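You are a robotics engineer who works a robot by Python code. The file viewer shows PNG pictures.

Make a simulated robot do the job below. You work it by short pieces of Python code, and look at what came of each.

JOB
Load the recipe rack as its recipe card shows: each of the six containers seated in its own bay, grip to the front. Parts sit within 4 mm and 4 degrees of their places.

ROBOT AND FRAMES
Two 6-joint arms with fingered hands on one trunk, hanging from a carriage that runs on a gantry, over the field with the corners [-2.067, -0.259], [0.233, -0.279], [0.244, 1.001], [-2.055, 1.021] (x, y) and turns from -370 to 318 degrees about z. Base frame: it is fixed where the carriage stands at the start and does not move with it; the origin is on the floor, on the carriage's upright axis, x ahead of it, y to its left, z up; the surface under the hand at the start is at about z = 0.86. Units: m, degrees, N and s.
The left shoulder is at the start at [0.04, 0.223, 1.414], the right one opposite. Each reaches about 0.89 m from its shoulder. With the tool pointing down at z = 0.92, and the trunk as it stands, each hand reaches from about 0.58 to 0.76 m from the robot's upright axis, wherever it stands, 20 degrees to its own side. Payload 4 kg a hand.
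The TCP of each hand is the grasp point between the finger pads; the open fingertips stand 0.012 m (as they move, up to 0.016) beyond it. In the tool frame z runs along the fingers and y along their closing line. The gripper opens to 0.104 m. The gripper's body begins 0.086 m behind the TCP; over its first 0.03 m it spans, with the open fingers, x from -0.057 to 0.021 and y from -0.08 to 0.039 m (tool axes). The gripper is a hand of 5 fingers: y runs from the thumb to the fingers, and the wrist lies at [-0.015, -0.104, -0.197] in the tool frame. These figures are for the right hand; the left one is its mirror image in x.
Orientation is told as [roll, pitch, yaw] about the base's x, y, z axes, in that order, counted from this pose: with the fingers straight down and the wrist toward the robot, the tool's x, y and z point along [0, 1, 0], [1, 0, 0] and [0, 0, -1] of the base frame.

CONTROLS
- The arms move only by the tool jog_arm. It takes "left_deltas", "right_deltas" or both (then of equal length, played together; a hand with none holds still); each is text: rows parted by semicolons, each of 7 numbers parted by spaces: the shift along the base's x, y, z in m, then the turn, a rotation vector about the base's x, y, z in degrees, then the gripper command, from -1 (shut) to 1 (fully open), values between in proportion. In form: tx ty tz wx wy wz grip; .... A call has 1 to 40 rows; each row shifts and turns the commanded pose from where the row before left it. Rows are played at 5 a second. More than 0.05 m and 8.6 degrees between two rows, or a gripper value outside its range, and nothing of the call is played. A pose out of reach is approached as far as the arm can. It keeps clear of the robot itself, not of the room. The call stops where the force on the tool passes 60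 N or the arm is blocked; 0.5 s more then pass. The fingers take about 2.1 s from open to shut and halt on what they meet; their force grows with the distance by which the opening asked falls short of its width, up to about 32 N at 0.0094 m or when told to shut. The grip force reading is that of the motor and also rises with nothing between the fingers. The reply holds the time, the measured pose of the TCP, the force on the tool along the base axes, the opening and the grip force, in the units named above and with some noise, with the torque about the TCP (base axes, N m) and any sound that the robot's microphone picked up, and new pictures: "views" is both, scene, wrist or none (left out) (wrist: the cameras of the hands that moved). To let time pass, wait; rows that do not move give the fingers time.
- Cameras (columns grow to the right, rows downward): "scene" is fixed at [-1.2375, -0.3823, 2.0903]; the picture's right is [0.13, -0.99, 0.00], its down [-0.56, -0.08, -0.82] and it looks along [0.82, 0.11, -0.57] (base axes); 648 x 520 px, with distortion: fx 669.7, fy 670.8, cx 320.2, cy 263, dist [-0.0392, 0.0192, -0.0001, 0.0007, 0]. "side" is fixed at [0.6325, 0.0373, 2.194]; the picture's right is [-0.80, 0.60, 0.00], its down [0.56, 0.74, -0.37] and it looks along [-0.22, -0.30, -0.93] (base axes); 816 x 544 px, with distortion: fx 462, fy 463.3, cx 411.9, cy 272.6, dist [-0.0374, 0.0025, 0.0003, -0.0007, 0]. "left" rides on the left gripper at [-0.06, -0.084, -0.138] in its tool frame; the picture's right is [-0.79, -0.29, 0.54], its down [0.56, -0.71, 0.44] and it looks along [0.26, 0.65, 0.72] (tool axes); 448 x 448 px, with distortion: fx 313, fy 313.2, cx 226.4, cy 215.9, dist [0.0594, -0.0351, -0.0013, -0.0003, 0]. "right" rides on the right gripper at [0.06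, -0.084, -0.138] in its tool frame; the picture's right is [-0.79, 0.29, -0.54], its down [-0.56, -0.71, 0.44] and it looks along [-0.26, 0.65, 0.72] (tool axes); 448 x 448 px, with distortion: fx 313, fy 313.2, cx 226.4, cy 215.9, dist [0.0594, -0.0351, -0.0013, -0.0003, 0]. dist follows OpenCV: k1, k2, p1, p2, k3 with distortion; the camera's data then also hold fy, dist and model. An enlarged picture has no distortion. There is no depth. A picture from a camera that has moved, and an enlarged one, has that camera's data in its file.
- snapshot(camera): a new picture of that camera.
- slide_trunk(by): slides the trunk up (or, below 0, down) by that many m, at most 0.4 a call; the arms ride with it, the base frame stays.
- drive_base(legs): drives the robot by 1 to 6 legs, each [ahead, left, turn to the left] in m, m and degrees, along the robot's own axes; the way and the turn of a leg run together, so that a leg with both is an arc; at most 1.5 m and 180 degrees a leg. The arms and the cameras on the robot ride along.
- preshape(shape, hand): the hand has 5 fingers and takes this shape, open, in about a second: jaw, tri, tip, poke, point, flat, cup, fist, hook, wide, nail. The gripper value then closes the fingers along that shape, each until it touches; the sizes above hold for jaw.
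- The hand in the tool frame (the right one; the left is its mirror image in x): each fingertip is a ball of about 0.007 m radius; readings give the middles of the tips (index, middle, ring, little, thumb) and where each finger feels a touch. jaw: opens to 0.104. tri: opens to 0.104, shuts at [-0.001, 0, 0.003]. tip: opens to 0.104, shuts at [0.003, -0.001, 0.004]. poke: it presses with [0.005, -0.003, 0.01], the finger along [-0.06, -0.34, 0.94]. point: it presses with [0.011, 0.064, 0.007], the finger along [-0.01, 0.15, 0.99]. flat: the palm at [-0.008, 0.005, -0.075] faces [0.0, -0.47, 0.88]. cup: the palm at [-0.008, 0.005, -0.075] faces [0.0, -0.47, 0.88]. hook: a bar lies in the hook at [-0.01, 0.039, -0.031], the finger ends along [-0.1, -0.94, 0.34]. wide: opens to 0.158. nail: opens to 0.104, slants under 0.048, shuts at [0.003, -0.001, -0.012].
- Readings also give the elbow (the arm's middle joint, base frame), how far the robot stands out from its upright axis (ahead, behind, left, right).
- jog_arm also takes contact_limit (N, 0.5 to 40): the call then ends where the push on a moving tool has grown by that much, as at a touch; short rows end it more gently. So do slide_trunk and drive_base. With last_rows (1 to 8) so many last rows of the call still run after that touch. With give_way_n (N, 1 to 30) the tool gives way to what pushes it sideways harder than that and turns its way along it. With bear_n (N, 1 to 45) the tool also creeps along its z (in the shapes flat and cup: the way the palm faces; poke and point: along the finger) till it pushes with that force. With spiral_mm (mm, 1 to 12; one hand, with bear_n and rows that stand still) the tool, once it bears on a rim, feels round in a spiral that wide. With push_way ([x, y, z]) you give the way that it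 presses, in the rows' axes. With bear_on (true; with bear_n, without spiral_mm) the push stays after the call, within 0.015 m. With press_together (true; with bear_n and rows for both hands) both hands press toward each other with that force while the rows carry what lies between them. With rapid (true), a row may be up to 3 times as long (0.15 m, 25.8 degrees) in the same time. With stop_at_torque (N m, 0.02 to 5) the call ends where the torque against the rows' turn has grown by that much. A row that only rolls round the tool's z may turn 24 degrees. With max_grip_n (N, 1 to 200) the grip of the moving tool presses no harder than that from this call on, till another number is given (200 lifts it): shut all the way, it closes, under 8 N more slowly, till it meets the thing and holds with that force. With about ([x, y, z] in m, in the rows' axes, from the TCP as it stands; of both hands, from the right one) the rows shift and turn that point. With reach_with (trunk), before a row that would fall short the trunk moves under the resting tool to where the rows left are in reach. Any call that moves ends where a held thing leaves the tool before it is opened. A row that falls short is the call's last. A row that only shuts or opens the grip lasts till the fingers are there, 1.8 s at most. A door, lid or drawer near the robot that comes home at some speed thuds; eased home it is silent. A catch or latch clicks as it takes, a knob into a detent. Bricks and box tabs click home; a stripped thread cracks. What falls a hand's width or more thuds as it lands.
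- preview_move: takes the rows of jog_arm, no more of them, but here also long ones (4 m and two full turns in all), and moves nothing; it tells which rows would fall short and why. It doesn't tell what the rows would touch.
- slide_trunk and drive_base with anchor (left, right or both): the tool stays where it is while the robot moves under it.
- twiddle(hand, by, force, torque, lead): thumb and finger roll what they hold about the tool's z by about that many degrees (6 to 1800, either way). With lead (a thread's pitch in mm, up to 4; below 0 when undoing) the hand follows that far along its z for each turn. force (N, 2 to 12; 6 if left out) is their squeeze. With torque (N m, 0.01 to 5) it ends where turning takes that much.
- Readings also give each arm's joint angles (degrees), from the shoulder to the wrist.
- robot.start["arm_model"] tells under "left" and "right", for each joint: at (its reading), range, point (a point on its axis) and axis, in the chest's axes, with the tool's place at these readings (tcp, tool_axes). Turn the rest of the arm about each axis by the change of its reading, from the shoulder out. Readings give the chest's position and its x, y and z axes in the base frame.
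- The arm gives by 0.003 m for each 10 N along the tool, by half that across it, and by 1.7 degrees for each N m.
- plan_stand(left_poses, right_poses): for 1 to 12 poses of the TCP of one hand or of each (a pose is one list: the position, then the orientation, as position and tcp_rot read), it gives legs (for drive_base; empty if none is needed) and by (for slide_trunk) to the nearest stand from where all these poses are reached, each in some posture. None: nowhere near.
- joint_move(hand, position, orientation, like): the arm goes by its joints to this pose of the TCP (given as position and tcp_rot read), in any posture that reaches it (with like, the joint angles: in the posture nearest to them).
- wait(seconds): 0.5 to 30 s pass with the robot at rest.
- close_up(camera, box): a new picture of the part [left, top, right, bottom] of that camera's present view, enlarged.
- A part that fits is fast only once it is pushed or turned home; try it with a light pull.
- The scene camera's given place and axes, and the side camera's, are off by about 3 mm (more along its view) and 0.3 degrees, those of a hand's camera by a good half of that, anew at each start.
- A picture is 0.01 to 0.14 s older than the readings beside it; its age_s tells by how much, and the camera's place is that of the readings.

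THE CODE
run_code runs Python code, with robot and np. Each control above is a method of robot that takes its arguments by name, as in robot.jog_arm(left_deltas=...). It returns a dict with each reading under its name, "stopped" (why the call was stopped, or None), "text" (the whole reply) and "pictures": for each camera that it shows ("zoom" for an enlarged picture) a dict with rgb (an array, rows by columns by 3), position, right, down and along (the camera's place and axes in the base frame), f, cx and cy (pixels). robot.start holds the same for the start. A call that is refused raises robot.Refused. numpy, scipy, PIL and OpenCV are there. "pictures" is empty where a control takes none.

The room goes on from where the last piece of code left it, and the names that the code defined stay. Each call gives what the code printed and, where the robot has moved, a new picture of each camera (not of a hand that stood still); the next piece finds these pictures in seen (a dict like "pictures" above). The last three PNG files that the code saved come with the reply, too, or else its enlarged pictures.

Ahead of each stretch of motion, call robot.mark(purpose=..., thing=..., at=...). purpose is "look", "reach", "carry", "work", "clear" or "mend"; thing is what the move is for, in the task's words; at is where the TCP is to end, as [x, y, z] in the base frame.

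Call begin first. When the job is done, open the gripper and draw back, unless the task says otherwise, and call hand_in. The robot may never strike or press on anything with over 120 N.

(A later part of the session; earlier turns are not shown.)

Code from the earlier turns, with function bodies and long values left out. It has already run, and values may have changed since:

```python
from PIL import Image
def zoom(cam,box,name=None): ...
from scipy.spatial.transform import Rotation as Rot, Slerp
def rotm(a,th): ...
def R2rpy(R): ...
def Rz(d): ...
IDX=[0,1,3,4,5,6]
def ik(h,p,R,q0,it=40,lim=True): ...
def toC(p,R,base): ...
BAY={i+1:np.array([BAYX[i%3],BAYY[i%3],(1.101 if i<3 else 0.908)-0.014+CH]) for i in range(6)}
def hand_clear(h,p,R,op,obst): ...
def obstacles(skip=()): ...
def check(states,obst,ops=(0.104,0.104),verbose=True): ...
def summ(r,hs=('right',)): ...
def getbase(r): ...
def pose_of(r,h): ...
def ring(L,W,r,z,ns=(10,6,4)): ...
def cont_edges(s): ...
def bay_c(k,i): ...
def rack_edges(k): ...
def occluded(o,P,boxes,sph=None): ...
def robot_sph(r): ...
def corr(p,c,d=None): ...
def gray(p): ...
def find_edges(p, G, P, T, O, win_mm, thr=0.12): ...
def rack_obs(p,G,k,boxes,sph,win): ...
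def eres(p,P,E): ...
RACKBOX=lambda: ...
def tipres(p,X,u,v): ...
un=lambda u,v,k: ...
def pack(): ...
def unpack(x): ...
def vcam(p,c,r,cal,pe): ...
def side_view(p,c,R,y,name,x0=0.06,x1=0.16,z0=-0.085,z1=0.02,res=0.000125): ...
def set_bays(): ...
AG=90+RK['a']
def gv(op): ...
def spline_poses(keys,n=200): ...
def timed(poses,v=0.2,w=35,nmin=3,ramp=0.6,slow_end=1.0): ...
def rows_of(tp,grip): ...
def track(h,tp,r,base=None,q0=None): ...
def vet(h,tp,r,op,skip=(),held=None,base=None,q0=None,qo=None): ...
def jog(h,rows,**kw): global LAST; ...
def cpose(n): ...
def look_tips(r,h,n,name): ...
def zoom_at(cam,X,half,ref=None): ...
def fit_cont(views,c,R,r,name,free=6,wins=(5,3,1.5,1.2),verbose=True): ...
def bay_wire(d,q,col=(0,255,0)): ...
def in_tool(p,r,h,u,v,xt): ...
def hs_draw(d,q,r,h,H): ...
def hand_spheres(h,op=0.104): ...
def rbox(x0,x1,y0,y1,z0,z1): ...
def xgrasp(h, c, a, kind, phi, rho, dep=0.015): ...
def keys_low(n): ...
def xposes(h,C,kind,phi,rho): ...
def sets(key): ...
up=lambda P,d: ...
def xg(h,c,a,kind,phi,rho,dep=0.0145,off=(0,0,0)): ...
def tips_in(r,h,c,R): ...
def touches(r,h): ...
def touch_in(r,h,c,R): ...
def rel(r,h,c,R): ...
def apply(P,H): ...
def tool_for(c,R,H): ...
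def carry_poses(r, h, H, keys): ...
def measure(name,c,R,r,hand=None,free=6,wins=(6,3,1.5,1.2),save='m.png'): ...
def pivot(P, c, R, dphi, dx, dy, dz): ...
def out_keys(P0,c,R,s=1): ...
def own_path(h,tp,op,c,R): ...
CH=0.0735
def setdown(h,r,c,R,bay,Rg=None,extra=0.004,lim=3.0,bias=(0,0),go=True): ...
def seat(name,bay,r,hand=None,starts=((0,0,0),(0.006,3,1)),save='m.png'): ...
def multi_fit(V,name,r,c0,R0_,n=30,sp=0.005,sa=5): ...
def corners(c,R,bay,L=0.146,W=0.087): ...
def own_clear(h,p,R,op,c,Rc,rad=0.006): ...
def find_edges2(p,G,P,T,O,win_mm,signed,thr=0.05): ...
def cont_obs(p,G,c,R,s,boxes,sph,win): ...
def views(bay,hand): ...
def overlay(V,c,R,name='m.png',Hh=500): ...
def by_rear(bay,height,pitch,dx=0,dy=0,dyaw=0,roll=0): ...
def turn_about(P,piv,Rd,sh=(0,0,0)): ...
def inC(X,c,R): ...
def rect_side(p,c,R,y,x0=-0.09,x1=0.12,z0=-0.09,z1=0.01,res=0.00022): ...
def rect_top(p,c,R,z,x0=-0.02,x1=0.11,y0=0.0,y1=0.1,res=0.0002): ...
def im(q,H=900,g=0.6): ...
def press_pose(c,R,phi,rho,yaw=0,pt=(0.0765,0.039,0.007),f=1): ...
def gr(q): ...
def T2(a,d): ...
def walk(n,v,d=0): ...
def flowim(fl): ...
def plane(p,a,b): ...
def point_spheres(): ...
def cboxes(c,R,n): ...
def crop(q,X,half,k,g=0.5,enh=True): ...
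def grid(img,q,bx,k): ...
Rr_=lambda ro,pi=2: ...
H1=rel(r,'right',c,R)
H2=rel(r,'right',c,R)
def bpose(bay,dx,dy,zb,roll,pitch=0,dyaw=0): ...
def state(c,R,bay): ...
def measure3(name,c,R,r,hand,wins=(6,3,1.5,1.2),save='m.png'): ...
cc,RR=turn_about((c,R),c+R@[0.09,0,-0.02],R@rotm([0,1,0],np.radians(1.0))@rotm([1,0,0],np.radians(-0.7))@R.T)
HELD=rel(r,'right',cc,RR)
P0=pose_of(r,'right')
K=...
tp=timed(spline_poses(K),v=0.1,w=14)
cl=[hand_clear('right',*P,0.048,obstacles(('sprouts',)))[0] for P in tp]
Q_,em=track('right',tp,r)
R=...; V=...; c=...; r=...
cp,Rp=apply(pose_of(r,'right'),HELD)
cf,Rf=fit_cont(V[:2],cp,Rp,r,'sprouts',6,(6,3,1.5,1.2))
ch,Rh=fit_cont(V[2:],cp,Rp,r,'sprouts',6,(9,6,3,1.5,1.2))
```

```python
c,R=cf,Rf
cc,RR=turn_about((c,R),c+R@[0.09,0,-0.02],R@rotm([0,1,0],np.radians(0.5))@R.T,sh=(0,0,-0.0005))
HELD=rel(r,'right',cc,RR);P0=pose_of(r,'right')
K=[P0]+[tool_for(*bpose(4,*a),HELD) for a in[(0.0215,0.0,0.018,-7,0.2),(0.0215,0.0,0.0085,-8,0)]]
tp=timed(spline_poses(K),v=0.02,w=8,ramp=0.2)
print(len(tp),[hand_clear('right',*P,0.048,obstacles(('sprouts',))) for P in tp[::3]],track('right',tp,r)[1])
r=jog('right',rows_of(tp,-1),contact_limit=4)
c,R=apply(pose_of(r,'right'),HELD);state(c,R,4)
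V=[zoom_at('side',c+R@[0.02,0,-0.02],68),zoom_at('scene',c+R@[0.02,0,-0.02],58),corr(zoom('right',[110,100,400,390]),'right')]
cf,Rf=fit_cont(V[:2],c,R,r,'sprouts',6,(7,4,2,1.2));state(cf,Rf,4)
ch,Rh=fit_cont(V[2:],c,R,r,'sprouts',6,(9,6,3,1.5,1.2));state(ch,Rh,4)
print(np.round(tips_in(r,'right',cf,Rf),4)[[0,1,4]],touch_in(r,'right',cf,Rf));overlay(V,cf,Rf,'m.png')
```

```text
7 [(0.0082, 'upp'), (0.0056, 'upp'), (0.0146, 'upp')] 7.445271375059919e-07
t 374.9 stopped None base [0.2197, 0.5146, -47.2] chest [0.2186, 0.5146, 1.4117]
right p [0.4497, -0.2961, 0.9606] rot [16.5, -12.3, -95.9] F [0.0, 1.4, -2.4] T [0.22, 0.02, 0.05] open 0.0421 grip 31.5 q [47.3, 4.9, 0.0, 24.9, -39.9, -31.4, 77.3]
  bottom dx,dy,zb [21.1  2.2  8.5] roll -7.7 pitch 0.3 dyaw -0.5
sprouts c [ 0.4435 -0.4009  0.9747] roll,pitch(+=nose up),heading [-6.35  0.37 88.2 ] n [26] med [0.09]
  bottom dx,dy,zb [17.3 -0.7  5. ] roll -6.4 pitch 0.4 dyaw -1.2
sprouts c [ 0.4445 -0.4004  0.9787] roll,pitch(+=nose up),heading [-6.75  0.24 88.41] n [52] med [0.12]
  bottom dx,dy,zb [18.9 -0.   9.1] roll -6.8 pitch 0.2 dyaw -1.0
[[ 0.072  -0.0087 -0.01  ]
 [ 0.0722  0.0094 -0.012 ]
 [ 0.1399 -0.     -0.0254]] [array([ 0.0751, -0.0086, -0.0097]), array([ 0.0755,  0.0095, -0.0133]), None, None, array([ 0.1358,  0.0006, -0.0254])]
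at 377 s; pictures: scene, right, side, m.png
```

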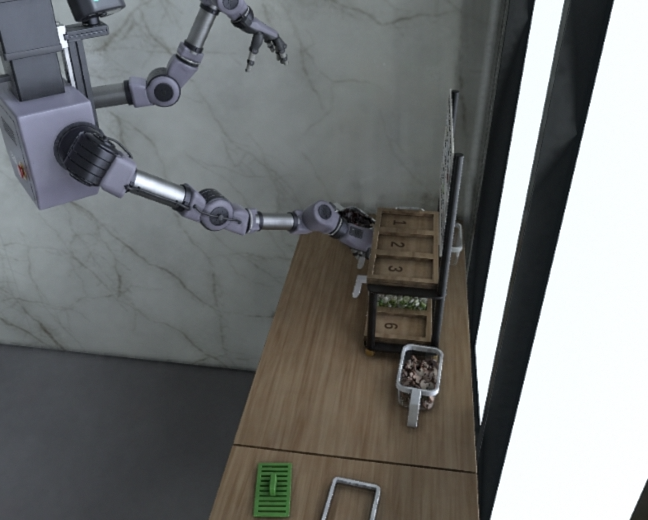

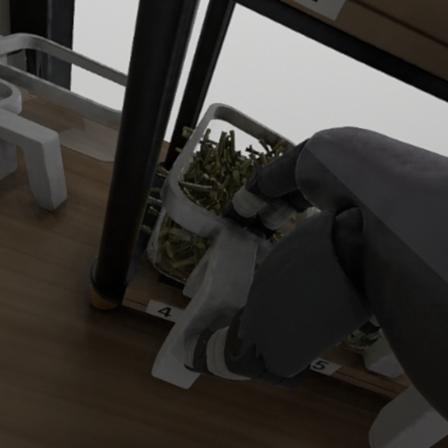

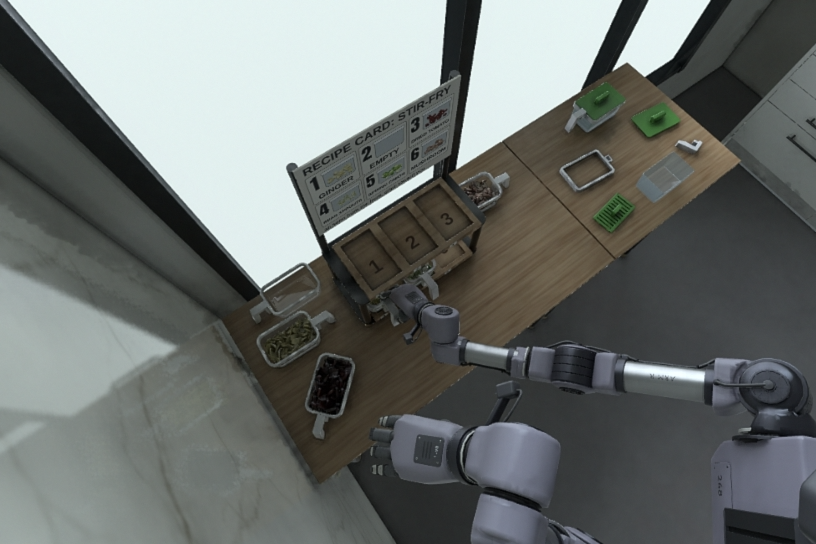

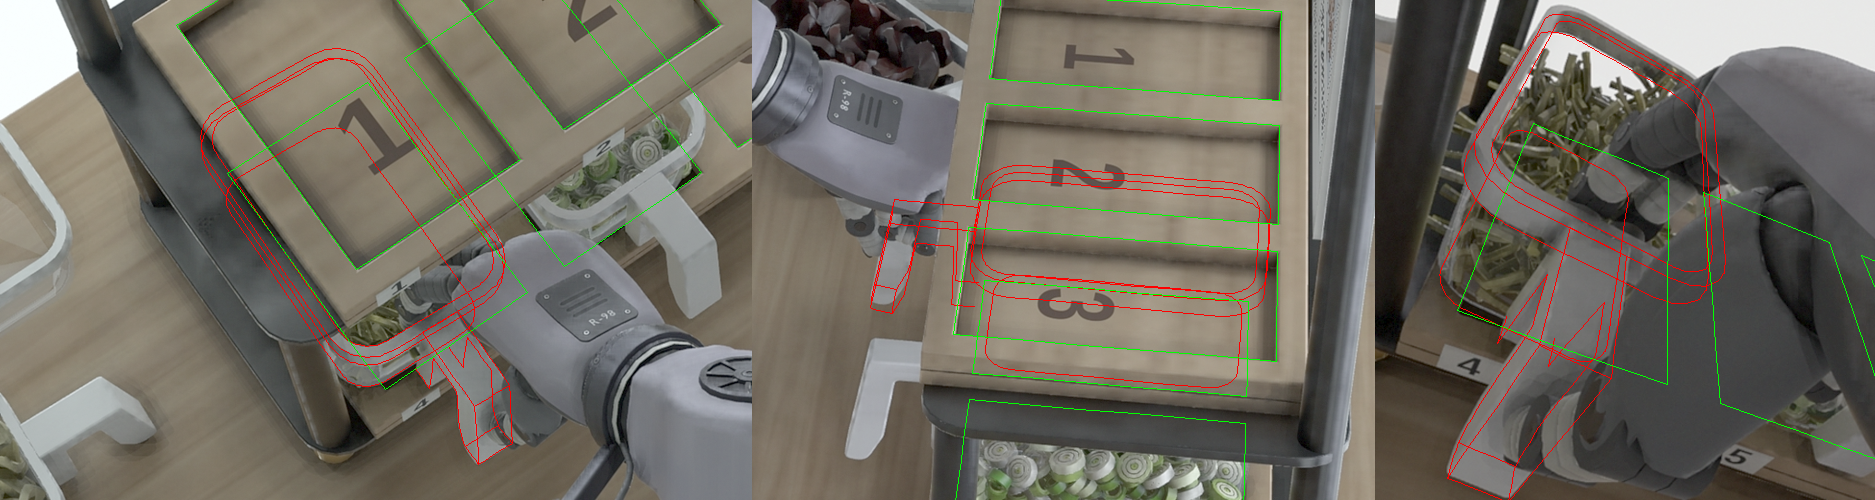

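```python
c,R=ch+np.array([0.0006,-0.0012,-0.0005]),Rh
HELD=rel(r,'right',c,R);P0=pose_of(r,'right')
K=[P0]+[tool_for(*bpose(4,*a),HELD) for a in[(0.009,-0.0008,0.008,-7.2,0,-0.3),(-0.0035,-0.0005,0.0072,-7.2,0,0)]]
tp=timed(spline_poses(K),v=0.012,w=8,ramp=0.2)
print(len(tp),[hand_clear('right',*P,0.048,obstacles(('sprouts',))) for P in tp[::4]])
r=jog('right',rows_of(tp,-1),contact_limit=8)
c,R=apply(pose_of(r,'right'),HELD);state(c,R,4)
V=[zoom_at('side',c+R@[0.02,0,-0.02],68),zoom_at('scene',c+R@[0.02,0,-0.02],58),corr(zoom('right',[110,100,400,390]),'right')]
cf,Rf=fit_cont(V[:2],c,R,r,'sprouts',6,(9,5,2,1.2));state(cf,Rf,4)
ch,Rh=fit_cont(V[2:],c,R,r,'sprouts',6,(12,8,5,3,1.5,1.2));state(ch,Rh,4)
print(np.round(tips_in(r,'right',ch,Rh),4)[[0,1,4]],touch_in(r,'right',ch,Rh));overlay(V,ch,Rh,'m.png')
```

```text
13 [(0.0159, 'upp'), (0.0159, 'upp'), (0.0162, 'upp'), (0.0168, 'upp')]
t 382.6 stopped None base [0.2197, 0.5147, -47.2] chest [0.2191, 0.5147, 1.4117]
right p [0.4281, -0.2961, 0.9608] rot [17.7, -11.6, -94.2] F [3.6, 2.5, -0.6] T [0.1, -0.03, 0.3] open 0.0407 grip 32.3 q [41.8, 6.9, 0.0, 36.8, -28.1, -34.4, 65.8]
  bottom dx,dy,zb [ 2.7 -0.4  7.8] roll -8.0 pitch -0.4 dyaw 0.9
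sprouts c [ 0.4293 -0.3981  0.9815] roll,pitch(+=nose up),heading [-13.87   2.11  94.31] n [39, 9] med [0.23, 0.06]
  bottom dx,dy,zb [12.7  1.5 13.5] roll -13.9 pitch 2.1 dyaw 4.9
sprouts c [ 0.4287 -0.3976  0.9806] roll,pitch(+=nose up),heading [-13.     1.72  94.12] n [64] med [0.23]
  bottom dx,dy,zb [11.1  2.3 12.4] roll -13.0 pitch 1.7 dyaw 4.7
[[ 0.0691 -0.0078 -0.0148]
 [ 0.0684  0.0102 -0.0162]
 [ 0.1361  0.0001 -0.0285]] [array([ 0.0727, -0.009 , -0.0156]), array([ 0.0731,  0.0095, -0.0174]), None, None, array([ 0.1317, -0.0008, -0.0286])]
at 385 s; pictures: scene, right, side, m.png
```

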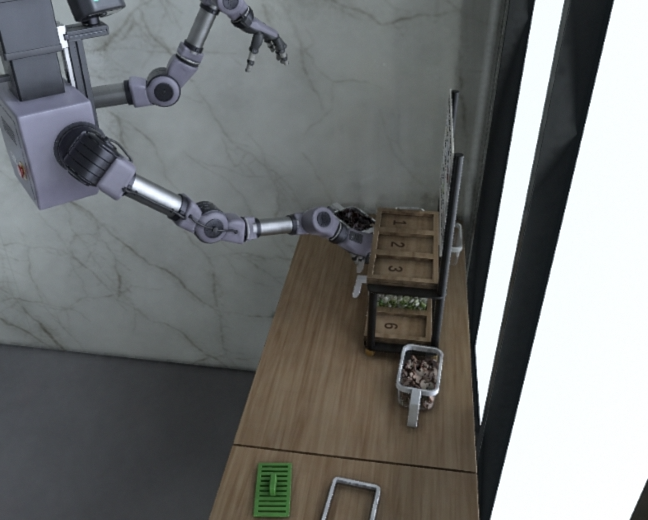

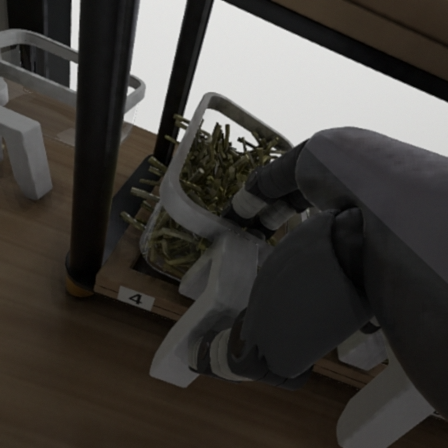

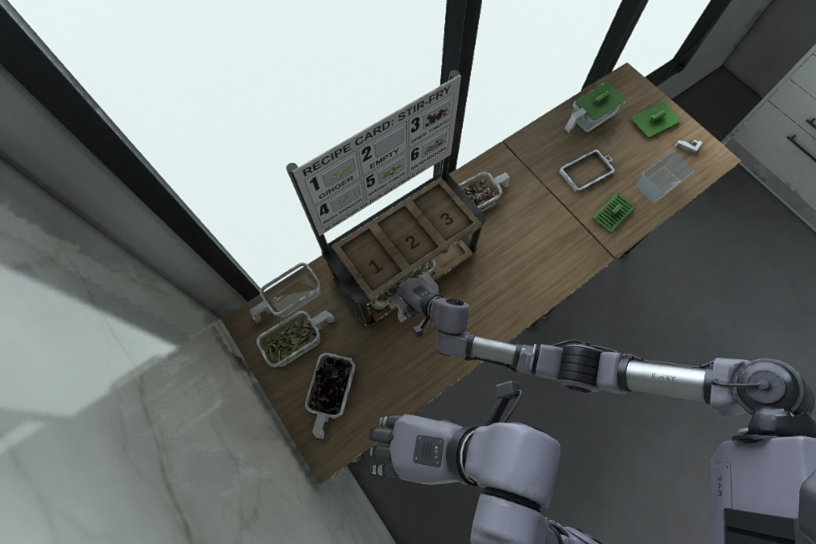

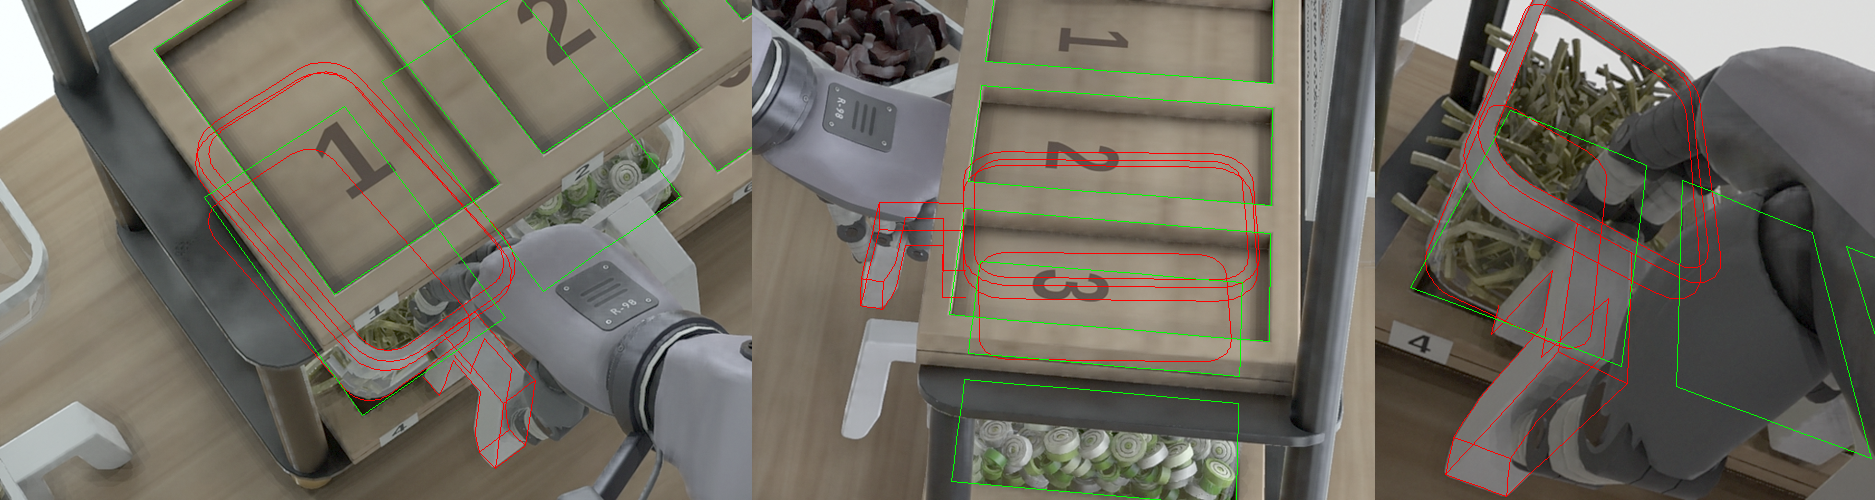

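```python
def look3(c,R,bay=4,name='sprouts',hand='right',big=True):
    V=[zoom_at('side',c+R@[0.02,0,-0.02],68),zoom_at('scene',c+R@[0.02,0,-0.02],58),corr(zoom(hand,[110,100,400,390] if hand=='right' else [48,100,338,390]),hand)]
    ch,Rh=fit_cont(V[2:],c,R,r,name,6,(14,9,5,3,1.5,1.2) if big else (6,3,1.5,1.2));state(ch,Rh,bay)
    cf,Rf=fit_cont(V[:2],ch,Rh,r,name,6,(6,4,2,1.2));state(cf,Rf,bay)
    print(np.round(tips_in(r,hand,ch,Rh),4)[[0,1,4]],touch_in(r,hand,ch,Rh));overlay(V,ch,Rh,'m.png')
    return cf,Rf,ch,Rh,V
c,R=(cf+ch)/2,Rot.from_matrix([Rf,Rh]).mean().as_matrix()
HELD=rel(r,'right',c,R);P0=pose_of(r,'right')
piv=c+R@[0.085,0,-0.02]
Rd=Rz(-6)@rotm(R[:,0],np.radians(8))@rotm(R[:,1],np.radians(-1))
P1=turn_about(P0,piv,Rd,(0.0,-0.001,-0.0025));state(*apply(P1,HELD),4)
tp=timed(spline_poses([P0,P1]),v=0.012,w=5,ramp=0.2)
print(len(tp),[hand_clear('right',*P,0.048,obstacles(('sprouts',))) for P in tp[::4]],track('right',tp,r)[1])
r=jog('right',rows_of(tp,-1),contact_limit=8)
c,R=apply(pose_of(r,'right'),HELD);state(c,R,4)
cf,Rf,ch,Rh,V=look3(c,R)
```

```text
bottom dx,dy,zb [-4.3  0.5  7.7] roll -5.4 pitch 0.9 dyaw -1.1
13 [(0.0156, 'upp'), (0.0156, 'upp'), (0.0158, 'upp'), (0.0159, 'upp')] 1.2894408751530002e-06
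t 390.8 stopped None base [0.2197, 0.5147, -47.2] chest [0.2203, 0.5154, 1.4114]
right p [0.4316, -0.2971, 0.9605] rot [9.2, -11.7, -97.9] F [5.5, 4.5, 2.4] T [0.25, -0.06, 0.6] open 0.0392 grip 32.2 q [49.8, 4.6, 0.0, 21.1, -44.3, -38.0, 78.3]
  bottom dx,dy,zb [-2.   0.7  9.9] roll -5.2 pitch 0.9 dyaw -0.4
sprouts c [ 0.4204 -0.4025  0.9728] roll,pitch(+=nose up),heading [-11.58  -0.89  87.25] n [70] med [0.32]
  bottom dx,dy,zb [ 1.  -1.2  4.2] roll -11.6 pitch -0.9 dyaw -2.2
sprouts c [ 0.4192 -0.399   0.9758] roll,pitch(+=nose up),heading [-6.55  0.81 86.87] n [20, 5] med [0.39, 0.22]
  bottom dx,dy,zb [-6.7  0.3  6.1] roll -6.6 pitch 0.8 dyaw -2.5
[[ 0.0752 -0.0083 -0.0124]
 [ 0.0742  0.0076 -0.0114]
 [ 0.1409  0.0048 -0.0259]] [array([ 0.0799, -0.0098, -0.0123]), array([ 0.0769,  0.0094, -0.0119]), None, None, array([ 0.1357,  0.0041, -0.0262])]
at 393 s; pictures: scene, right, side, m.png
```

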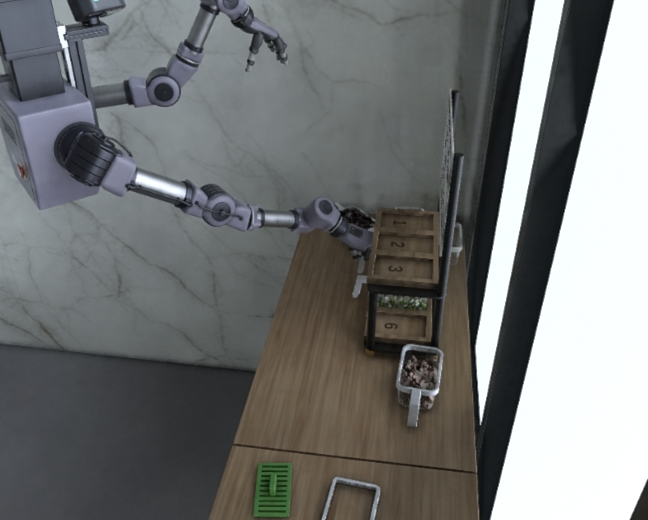

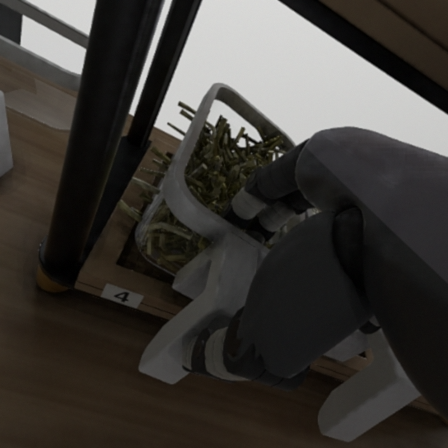

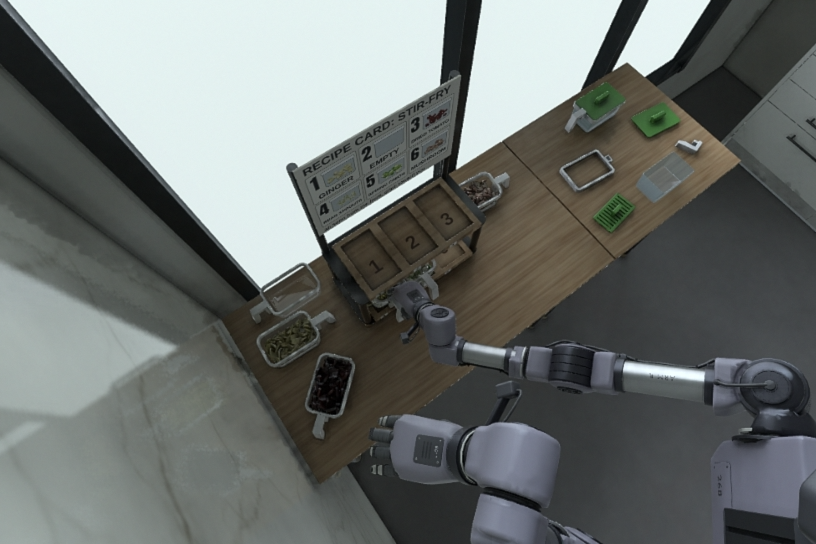

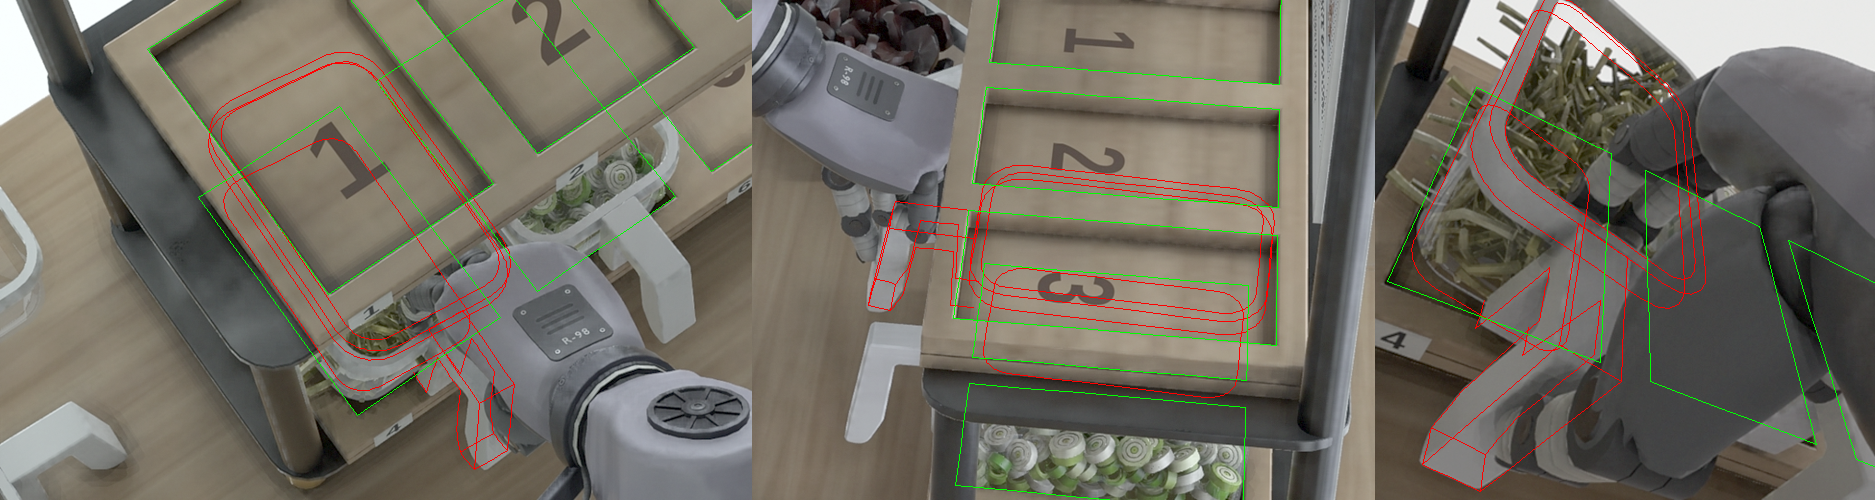

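```python
c0_,R0_=bpose(4,0.008,0.0,0.011,-12,1,2)
cf,Rf=multi_fit(V,'sprouts',r,c0_,R0_,n=24,sp=0.004,sa=3);state(cf,Rf,4);corners(cf,Rf,4)
print(np.round(tips_in(r,'right',cf,Rf),4),touch_in(r,'right',cf,Rf));overlay(V,cf,Rf,'m.png')
```

```text
75 [ 0.4209 -0.3979  0.9822] [-11.7252   3.4081  87.0327]
72 [ 0.4209 -0.398   0.9821] [-11.3929   3.3346  86.9978]
66 [ 0.4206 -0.3999  0.9735] [-12.6723  -1.3198  86.9652]
  bottom dx,dy,zb [ 1.3 -2.1 13.6] roll -11.7 pitch 3.4 dyaw -2.4
    rear -x over the edge by x -7.7 y -3.6, height 0.5
    rear +x over the edge by x 0.9 y -6.1, height 18.1
    nose -x over the edge by x -1.7 y -1.9, height 9.2
    nose +x over the edge by x -5.1 y 0.6, height 26.8
[[ 0.0718 -0.0071 -0.0161]
 [ 0.0709  0.0089 -0.0152]
 [ 0.1178  0.0209  0.0493]
 [ 0.1226  0.0357  0.0546]
 [ 0.1385  0.0054 -0.0247]] [array([ 0.0765, -0.0086, -0.0157]), array([ 0.0736,  0.0107, -0.0154]), None, None, array([ 0.1332,  0.0048, -0.0254])]
at 393 s; pictures: m.png
```

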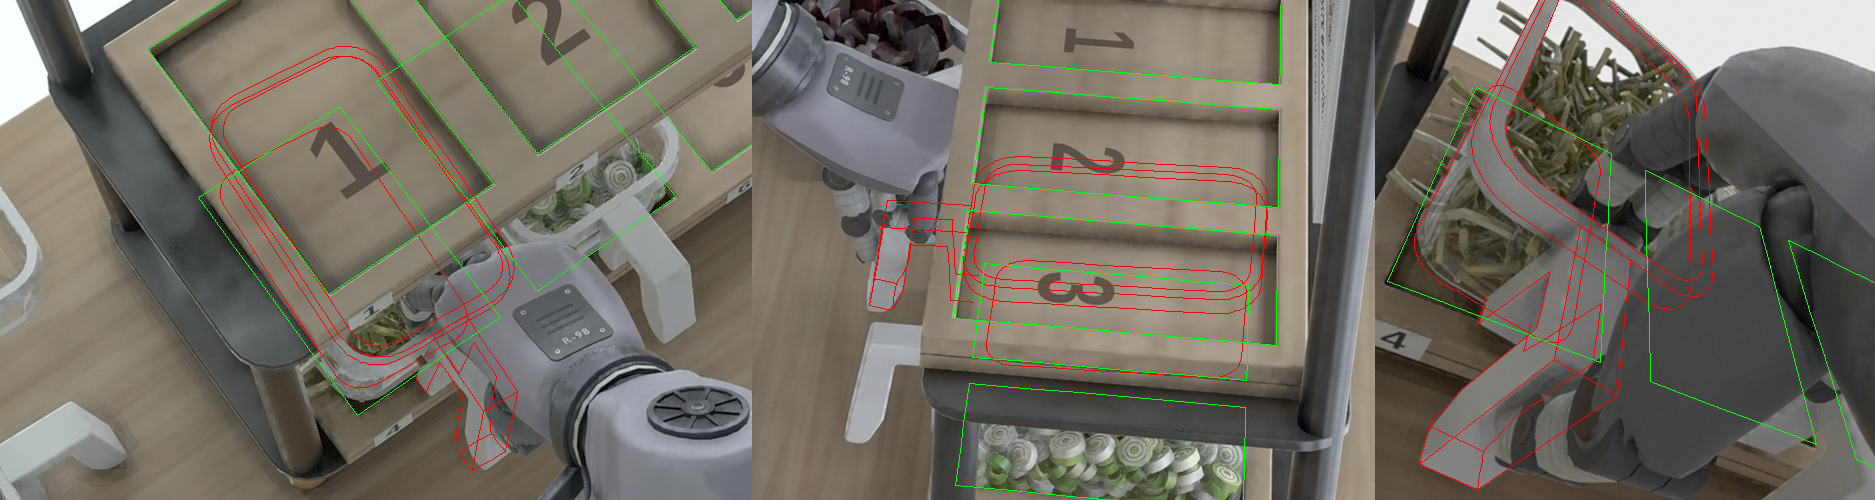

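```python
c0_,R0_=bpose(4,0.012,0.003,0.014,-15,3,4)
cf,Rf=multi_fit(V,'sprouts',r,c0_,R0_,n=70,sp=0.005,sa=4);state(cf,Rf,4);corners(cf,Rf,4)
print(np.round(tips_in(r,'right',cf,Rf),4),touch_in(r,'right',cf,Rf));overlay(V,cf,Rf,'m.png')
Image.fromarray(np.hstack([im(V[0],1400,0.55)[700:1400,700:1700],im(V[2],700,0.5)])).save('a.png')
```

```text
72 [ 0.4208 -0.398   0.9821] [-11.4396   3.3343  86.989 ]
68 [ 0.4206 -0.3999  0.9739] [-12.3708  -1.212   86.9492]
68 [ 0.4208 -0.398   0.9821] [-11.2718   3.2852  86.9112]
  bottom dx,dy,zb [ 0.9 -2.  13.5] roll -11.4 pitch 3.3 dyaw -2.4
    rear -x over the edge by x -7.4 y -3.4, height 0.7
    rear +x over the edge by x 0.6 y -6.1, height 17.9
    nose -x over the edge by x -1.2 y -2.0, height 9.2
    nose +x over the edge by x -5.5 y 0.6, height 26.4
[[ 0.0718 -0.0071 -0.0161]
 [ 0.0709  0.0089 -0.0153]
 [ 0.1179  0.0212  0.0491]
 [ 0.1227  0.036   0.0543]
 [ 0.1385  0.0054 -0.0248]] [array([ 0.0765, -0.0086, -0.0158]), array([ 0.0736,  0.0106, -0.0156]), None, None, array([ 0.1332,  0.0047, -0.0255])]
at 393 s; pictures: m.png, a.png
```

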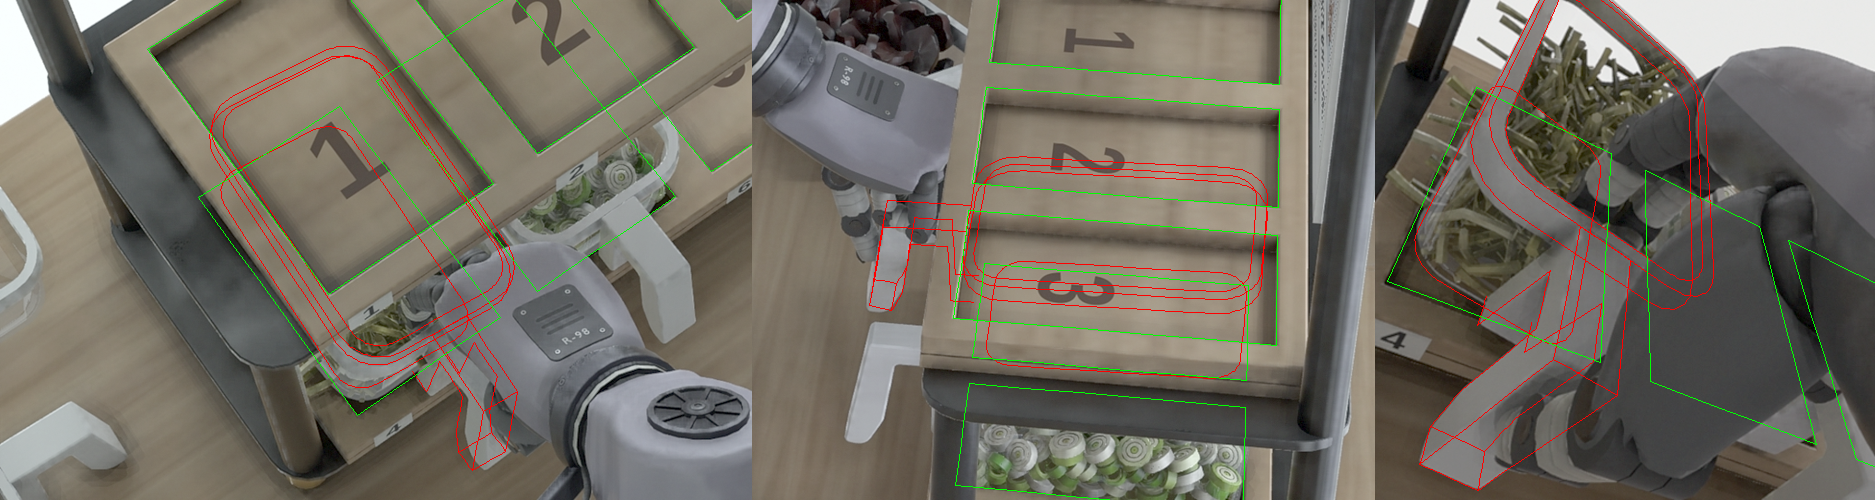

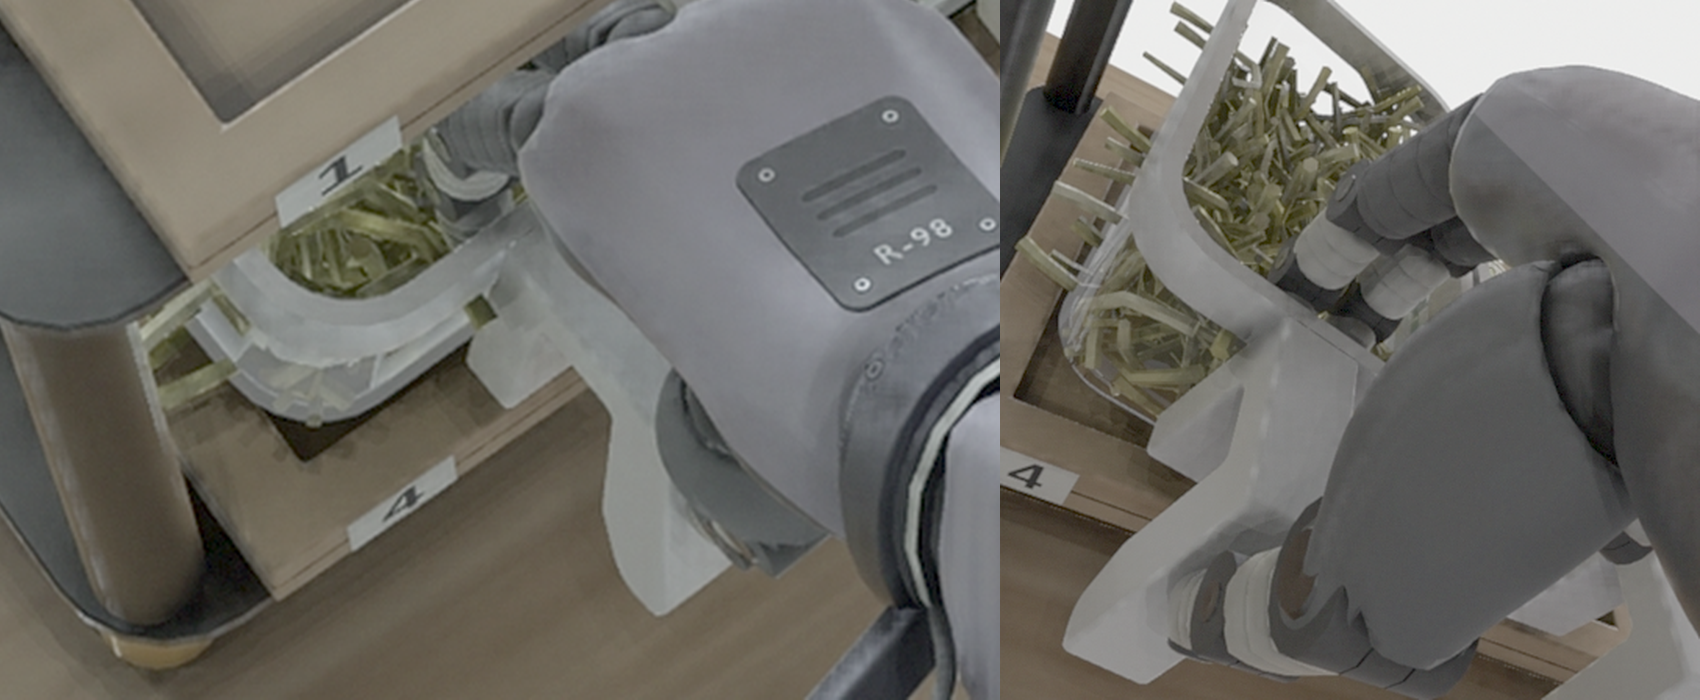

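```python
r=robot.wait(seconds=0.5);LAST=r;summ(r)
V=[zoom_at('side',cf+Rf@[0.02,0,-0.02],68),zoom_at('scene',cf+Rf@[0.02,0,-0.02],58),corr(zoom('right',[100,60,400,400]),'right')]
cf,Rf=multi_fit(V,'sprouts',r,cf,Rf,n=30,sp=0.004,sa=3);state(cf,Rf,4);corners(cf,Rf,4)
print(np.round(tips_in(r,'right',cf,Rf),4),touch_in(r,'right',cf,Rf));overlay(V,cf,Rf,'m.png')
```

```text
t 396.2 stopped None base [0.2197, 0.5146, -47.2] chest [0.2199, 0.5151, 1.4114]
right p [0.4275, -0.2974, 0.9589] rot [9.0, -12.0, -98.8] F [3.4, 0.1, -0.5] T [0.05, 0.02, 0.22] open 0.0389 grip 32.4 q [49.8, 4.6, 0.0, 20.4, -45.9, -38.1, 80.3]
84 [ 0.4223 -0.3976  0.9806] [-8.9582  4.2112 89.02  ]
83 [ 0.4223 -0.3976  0.9806] [-8.9632  4.2099 89.0207]
83 [ 0.4223 -0.3976  0.9806] [-8.8916  4.2225 88.9959]
  bottom dx,dy,zb [-0.6 -2.2 11.5] roll -9.0 pitch 4.2 dyaw -0.4
    rear -x over the edge by x -2.9 y -5.2, height -0.6
    rear +x over the edge by x -3.1 y -4.8, height 12.9
    nose -x over the edge by x -1.9 y -0.3, height 10.2
    nose +x over the edge by x -4.1 y -0.7, height 23.7
[[ 0.0708 -0.0044 -0.0142]
 [ 0.0707  0.0116 -0.014 ]
 [ 0.1183  0.0237  0.05  ]
 [ 0.1238  0.0385  0.0547]
 [ 0.1372  0.0006 -0.0234]] [array([ 0.0743, -0.0059, -0.0144]), array([ 0.0753,  0.0121, -0.0146]), None, None, array([ 0.1325, -0.    , -0.0231])]
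at 398 s; pictures: scene, side, m.png
```

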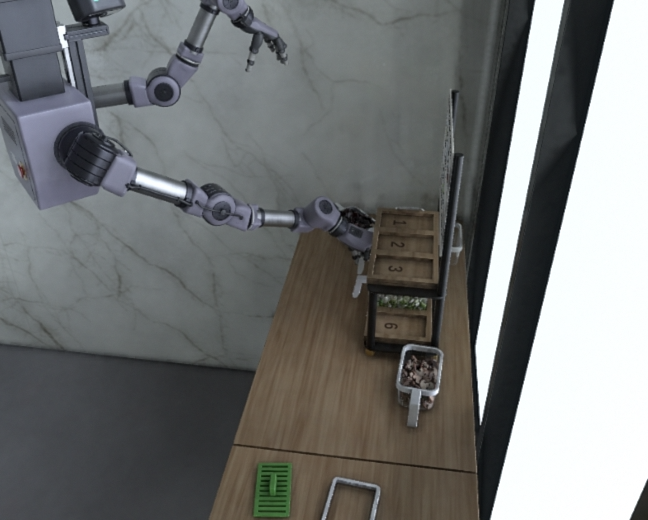

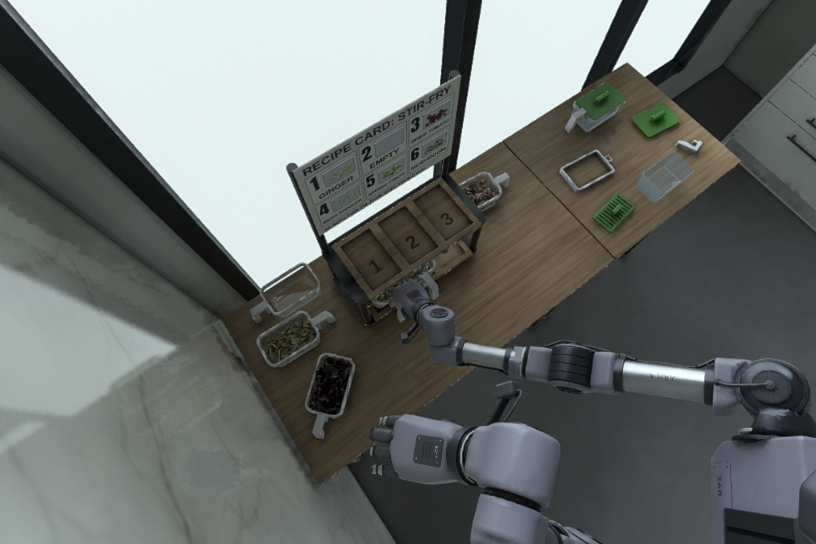

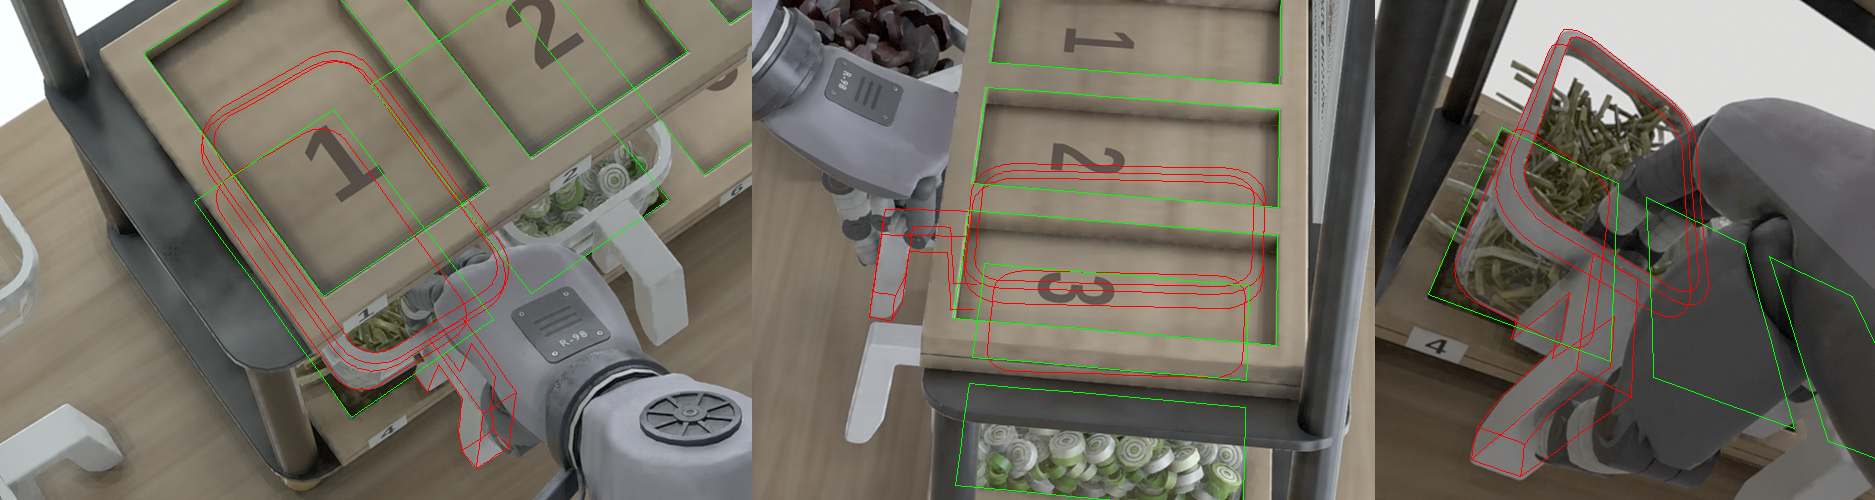

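```python
c,R=cf,Rf
HELD=rel(r,'right',c,R);P0=pose_of(r,'right')
T_=tool_for(*bpose(4,-0.002,0.0003,0.0,0.5,-0.5),HELD)
b=getbase(r);q0=np.array(r['right_joint angles'])
for dz in(0,-0.04,-0.07,-0.1,-0.13):
    q,e=ik('right',*toC(*T_,b+[0,0,0,dz]),q0+[0,0,0,10,0,0,0]);print(dz,'%.4f'%e,np.round(q[IDX]))
    if e<1e-4 and q[3]>22: break
print(R2rpy(T_[1]),hand_clear('right',*T_,0.048,obstacles(('sprouts',))))
print(check([(b+[0,0,0,dz],np.array(r['left_joint angles']),q)],obstacles(('sprouts',)),(0.104,0.048),False))
DZ=dz
```

```text
0 0.0662 [ 63.   4.   2. -55. -38.  85.]
-0.04 0.0097 [ 64.   3.   2. -48. -43.  77.]
-0.07 0.0000 [ 58.   3.  22. -40. -53.  65.]
-0.1 0.0000 [ 56.   3.  30. -37. -59.  59.]
[ -1.1228  -8.49   -96.9071] (0.0125, 'upp')
{'left hand': (0.202, 'wall', 0), 'left arm': (0.208, 'wall', 0), 'left trunk': (0.117, '', 0), 'left jm': (0.1, '', 0), 'right hand': (0.013, 'upp', 0), 'right arm': (0.07, 'upp', 0), 'right trunk': (0.163, '', 0), 'right jm': (25.793, '', 0), 'arm-arm': (0.212, '', 0), 'body': (0.462, 'wall', 0)}
at 398 s; pictures: none, as the robot has not moved
```

```python
r=robot.slide_trunk(by=-0.08,anchor='right');LAST=r;summ(r)
P1=pose_of(r,'right');print('moved',P1[0]-P0[0])
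HELD=rel(r,'right',c+(P1[0]-P0[0])*[0.5,0.5,0],R)
K=[P1]+[tool_for(*bpose(4,*a),HELD) for a in[(-0.002,0.0,0.0052,-4.5,1.3,-0.5),(-0.002,0.0005,-0.0005,1.0,-1.0,-0.3)]]
tp=timed(spline_poses(K),v=0.015,w=7,ramp=0.2)
print(len(tp),track('right',tp,r)[1])
r=jog('right',rows_of(tp,-1),contact_limit=8)
c,R=apply(pose_of(r,'right'),HELD);state(c,R,4)
V=[zoom_at('side',c+R@[0.02,0,-0.02],68),zoom_at('scene',c+R@[0.02,0,-0.02],58),corr(zoom('right',[100,60,400,400]),'right')]
cf,Rf=multi_fit(V,'sprouts',r,c,R,n=30,sp=0.004,sa=3);state(cf,Rf,4);corners(cf,Rf,4)
print(np.round(tips_in(r,'right',cf,Rf),4),touch_in(r,'right',cf,Rf));overlay(V,cf,Rf,'m.png')
```

```text
t 402.9 stopped None base [0.2197, 0.5147, -47.2] chest [0.2193, 0.515, 1.334]
right p [0.4267, -0.299, 0.9592] rot [9.2, -11.8, -99.1] F [2.0, -0.3, -1.2] T [0.18, -0.02, 0.05] open 0.0385 grip 31.8 q [46.2, 4.3, 0.0, 44.1, -33.5, -54.2, 63.1]
moved [-0.0008 -0.0016  0.0003]
11 6.4914059998474925e-06
t 405.6 stopped None base [0.2196, 0.5147, -47.2] chest [0.2193, 0.5148, 1.334]
right p [0.4362, -0.302, 0.9568] rot [-1.8, -8.3, -96.9] F [0.5, -0.4, -0.6] T [0.12, 0.01, 0.17] open 0.0387 grip 31.5 q [59.2, 2.7, 0.0, 20.0, -40.2, -54.0, 64.3]
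  bottom dx,dy,zb [-1.  -1.2 -0.1] roll 1.3 pitch -0.6 dyaw 0.2
73 [ 0.4346 -0.4012  0.9715] [ 0.998  -0.2196 89.1638]
73 [ 0.4346 -0.4012  0.9715] [ 0.9991 -0.2196 89.164 ]
73 [ 0.4346 -0.4012  0.9715] [ 0.9988 -0.2197 89.1632]
  bottom dx,dy,zb [-1.  -0.   1.3] roll 1.0 pitch -0.2 dyaw -0.3
    rear -x over the edge by x -1.8 y -2.4, height 2.3
    rear +x over the edge by x -3.2 y -2.8, height 0.8
    nose -x over the edge by x -1.2 y -2.7, height 1.8
    nose +x over the edge by x -3.8 y -2.3, height 0.3
[[ 0.0684 -0.0038 -0.0149]
 [ 0.0683  0.0122 -0.0146]
 [ 0.1152  0.0244  0.0499]
 [ 0.1207  0.0391  0.0547]
 [ 0.1348  0.0015 -0.0234]] [array([ 0.0722, -0.0052, -0.0159]), array([ 0.0716,  0.0125, -0.0145]), None, None, array([ 0.1302,  0.0013, -0.0234])]
at 408 s; pictures: scene, right, left, side, m.png
```

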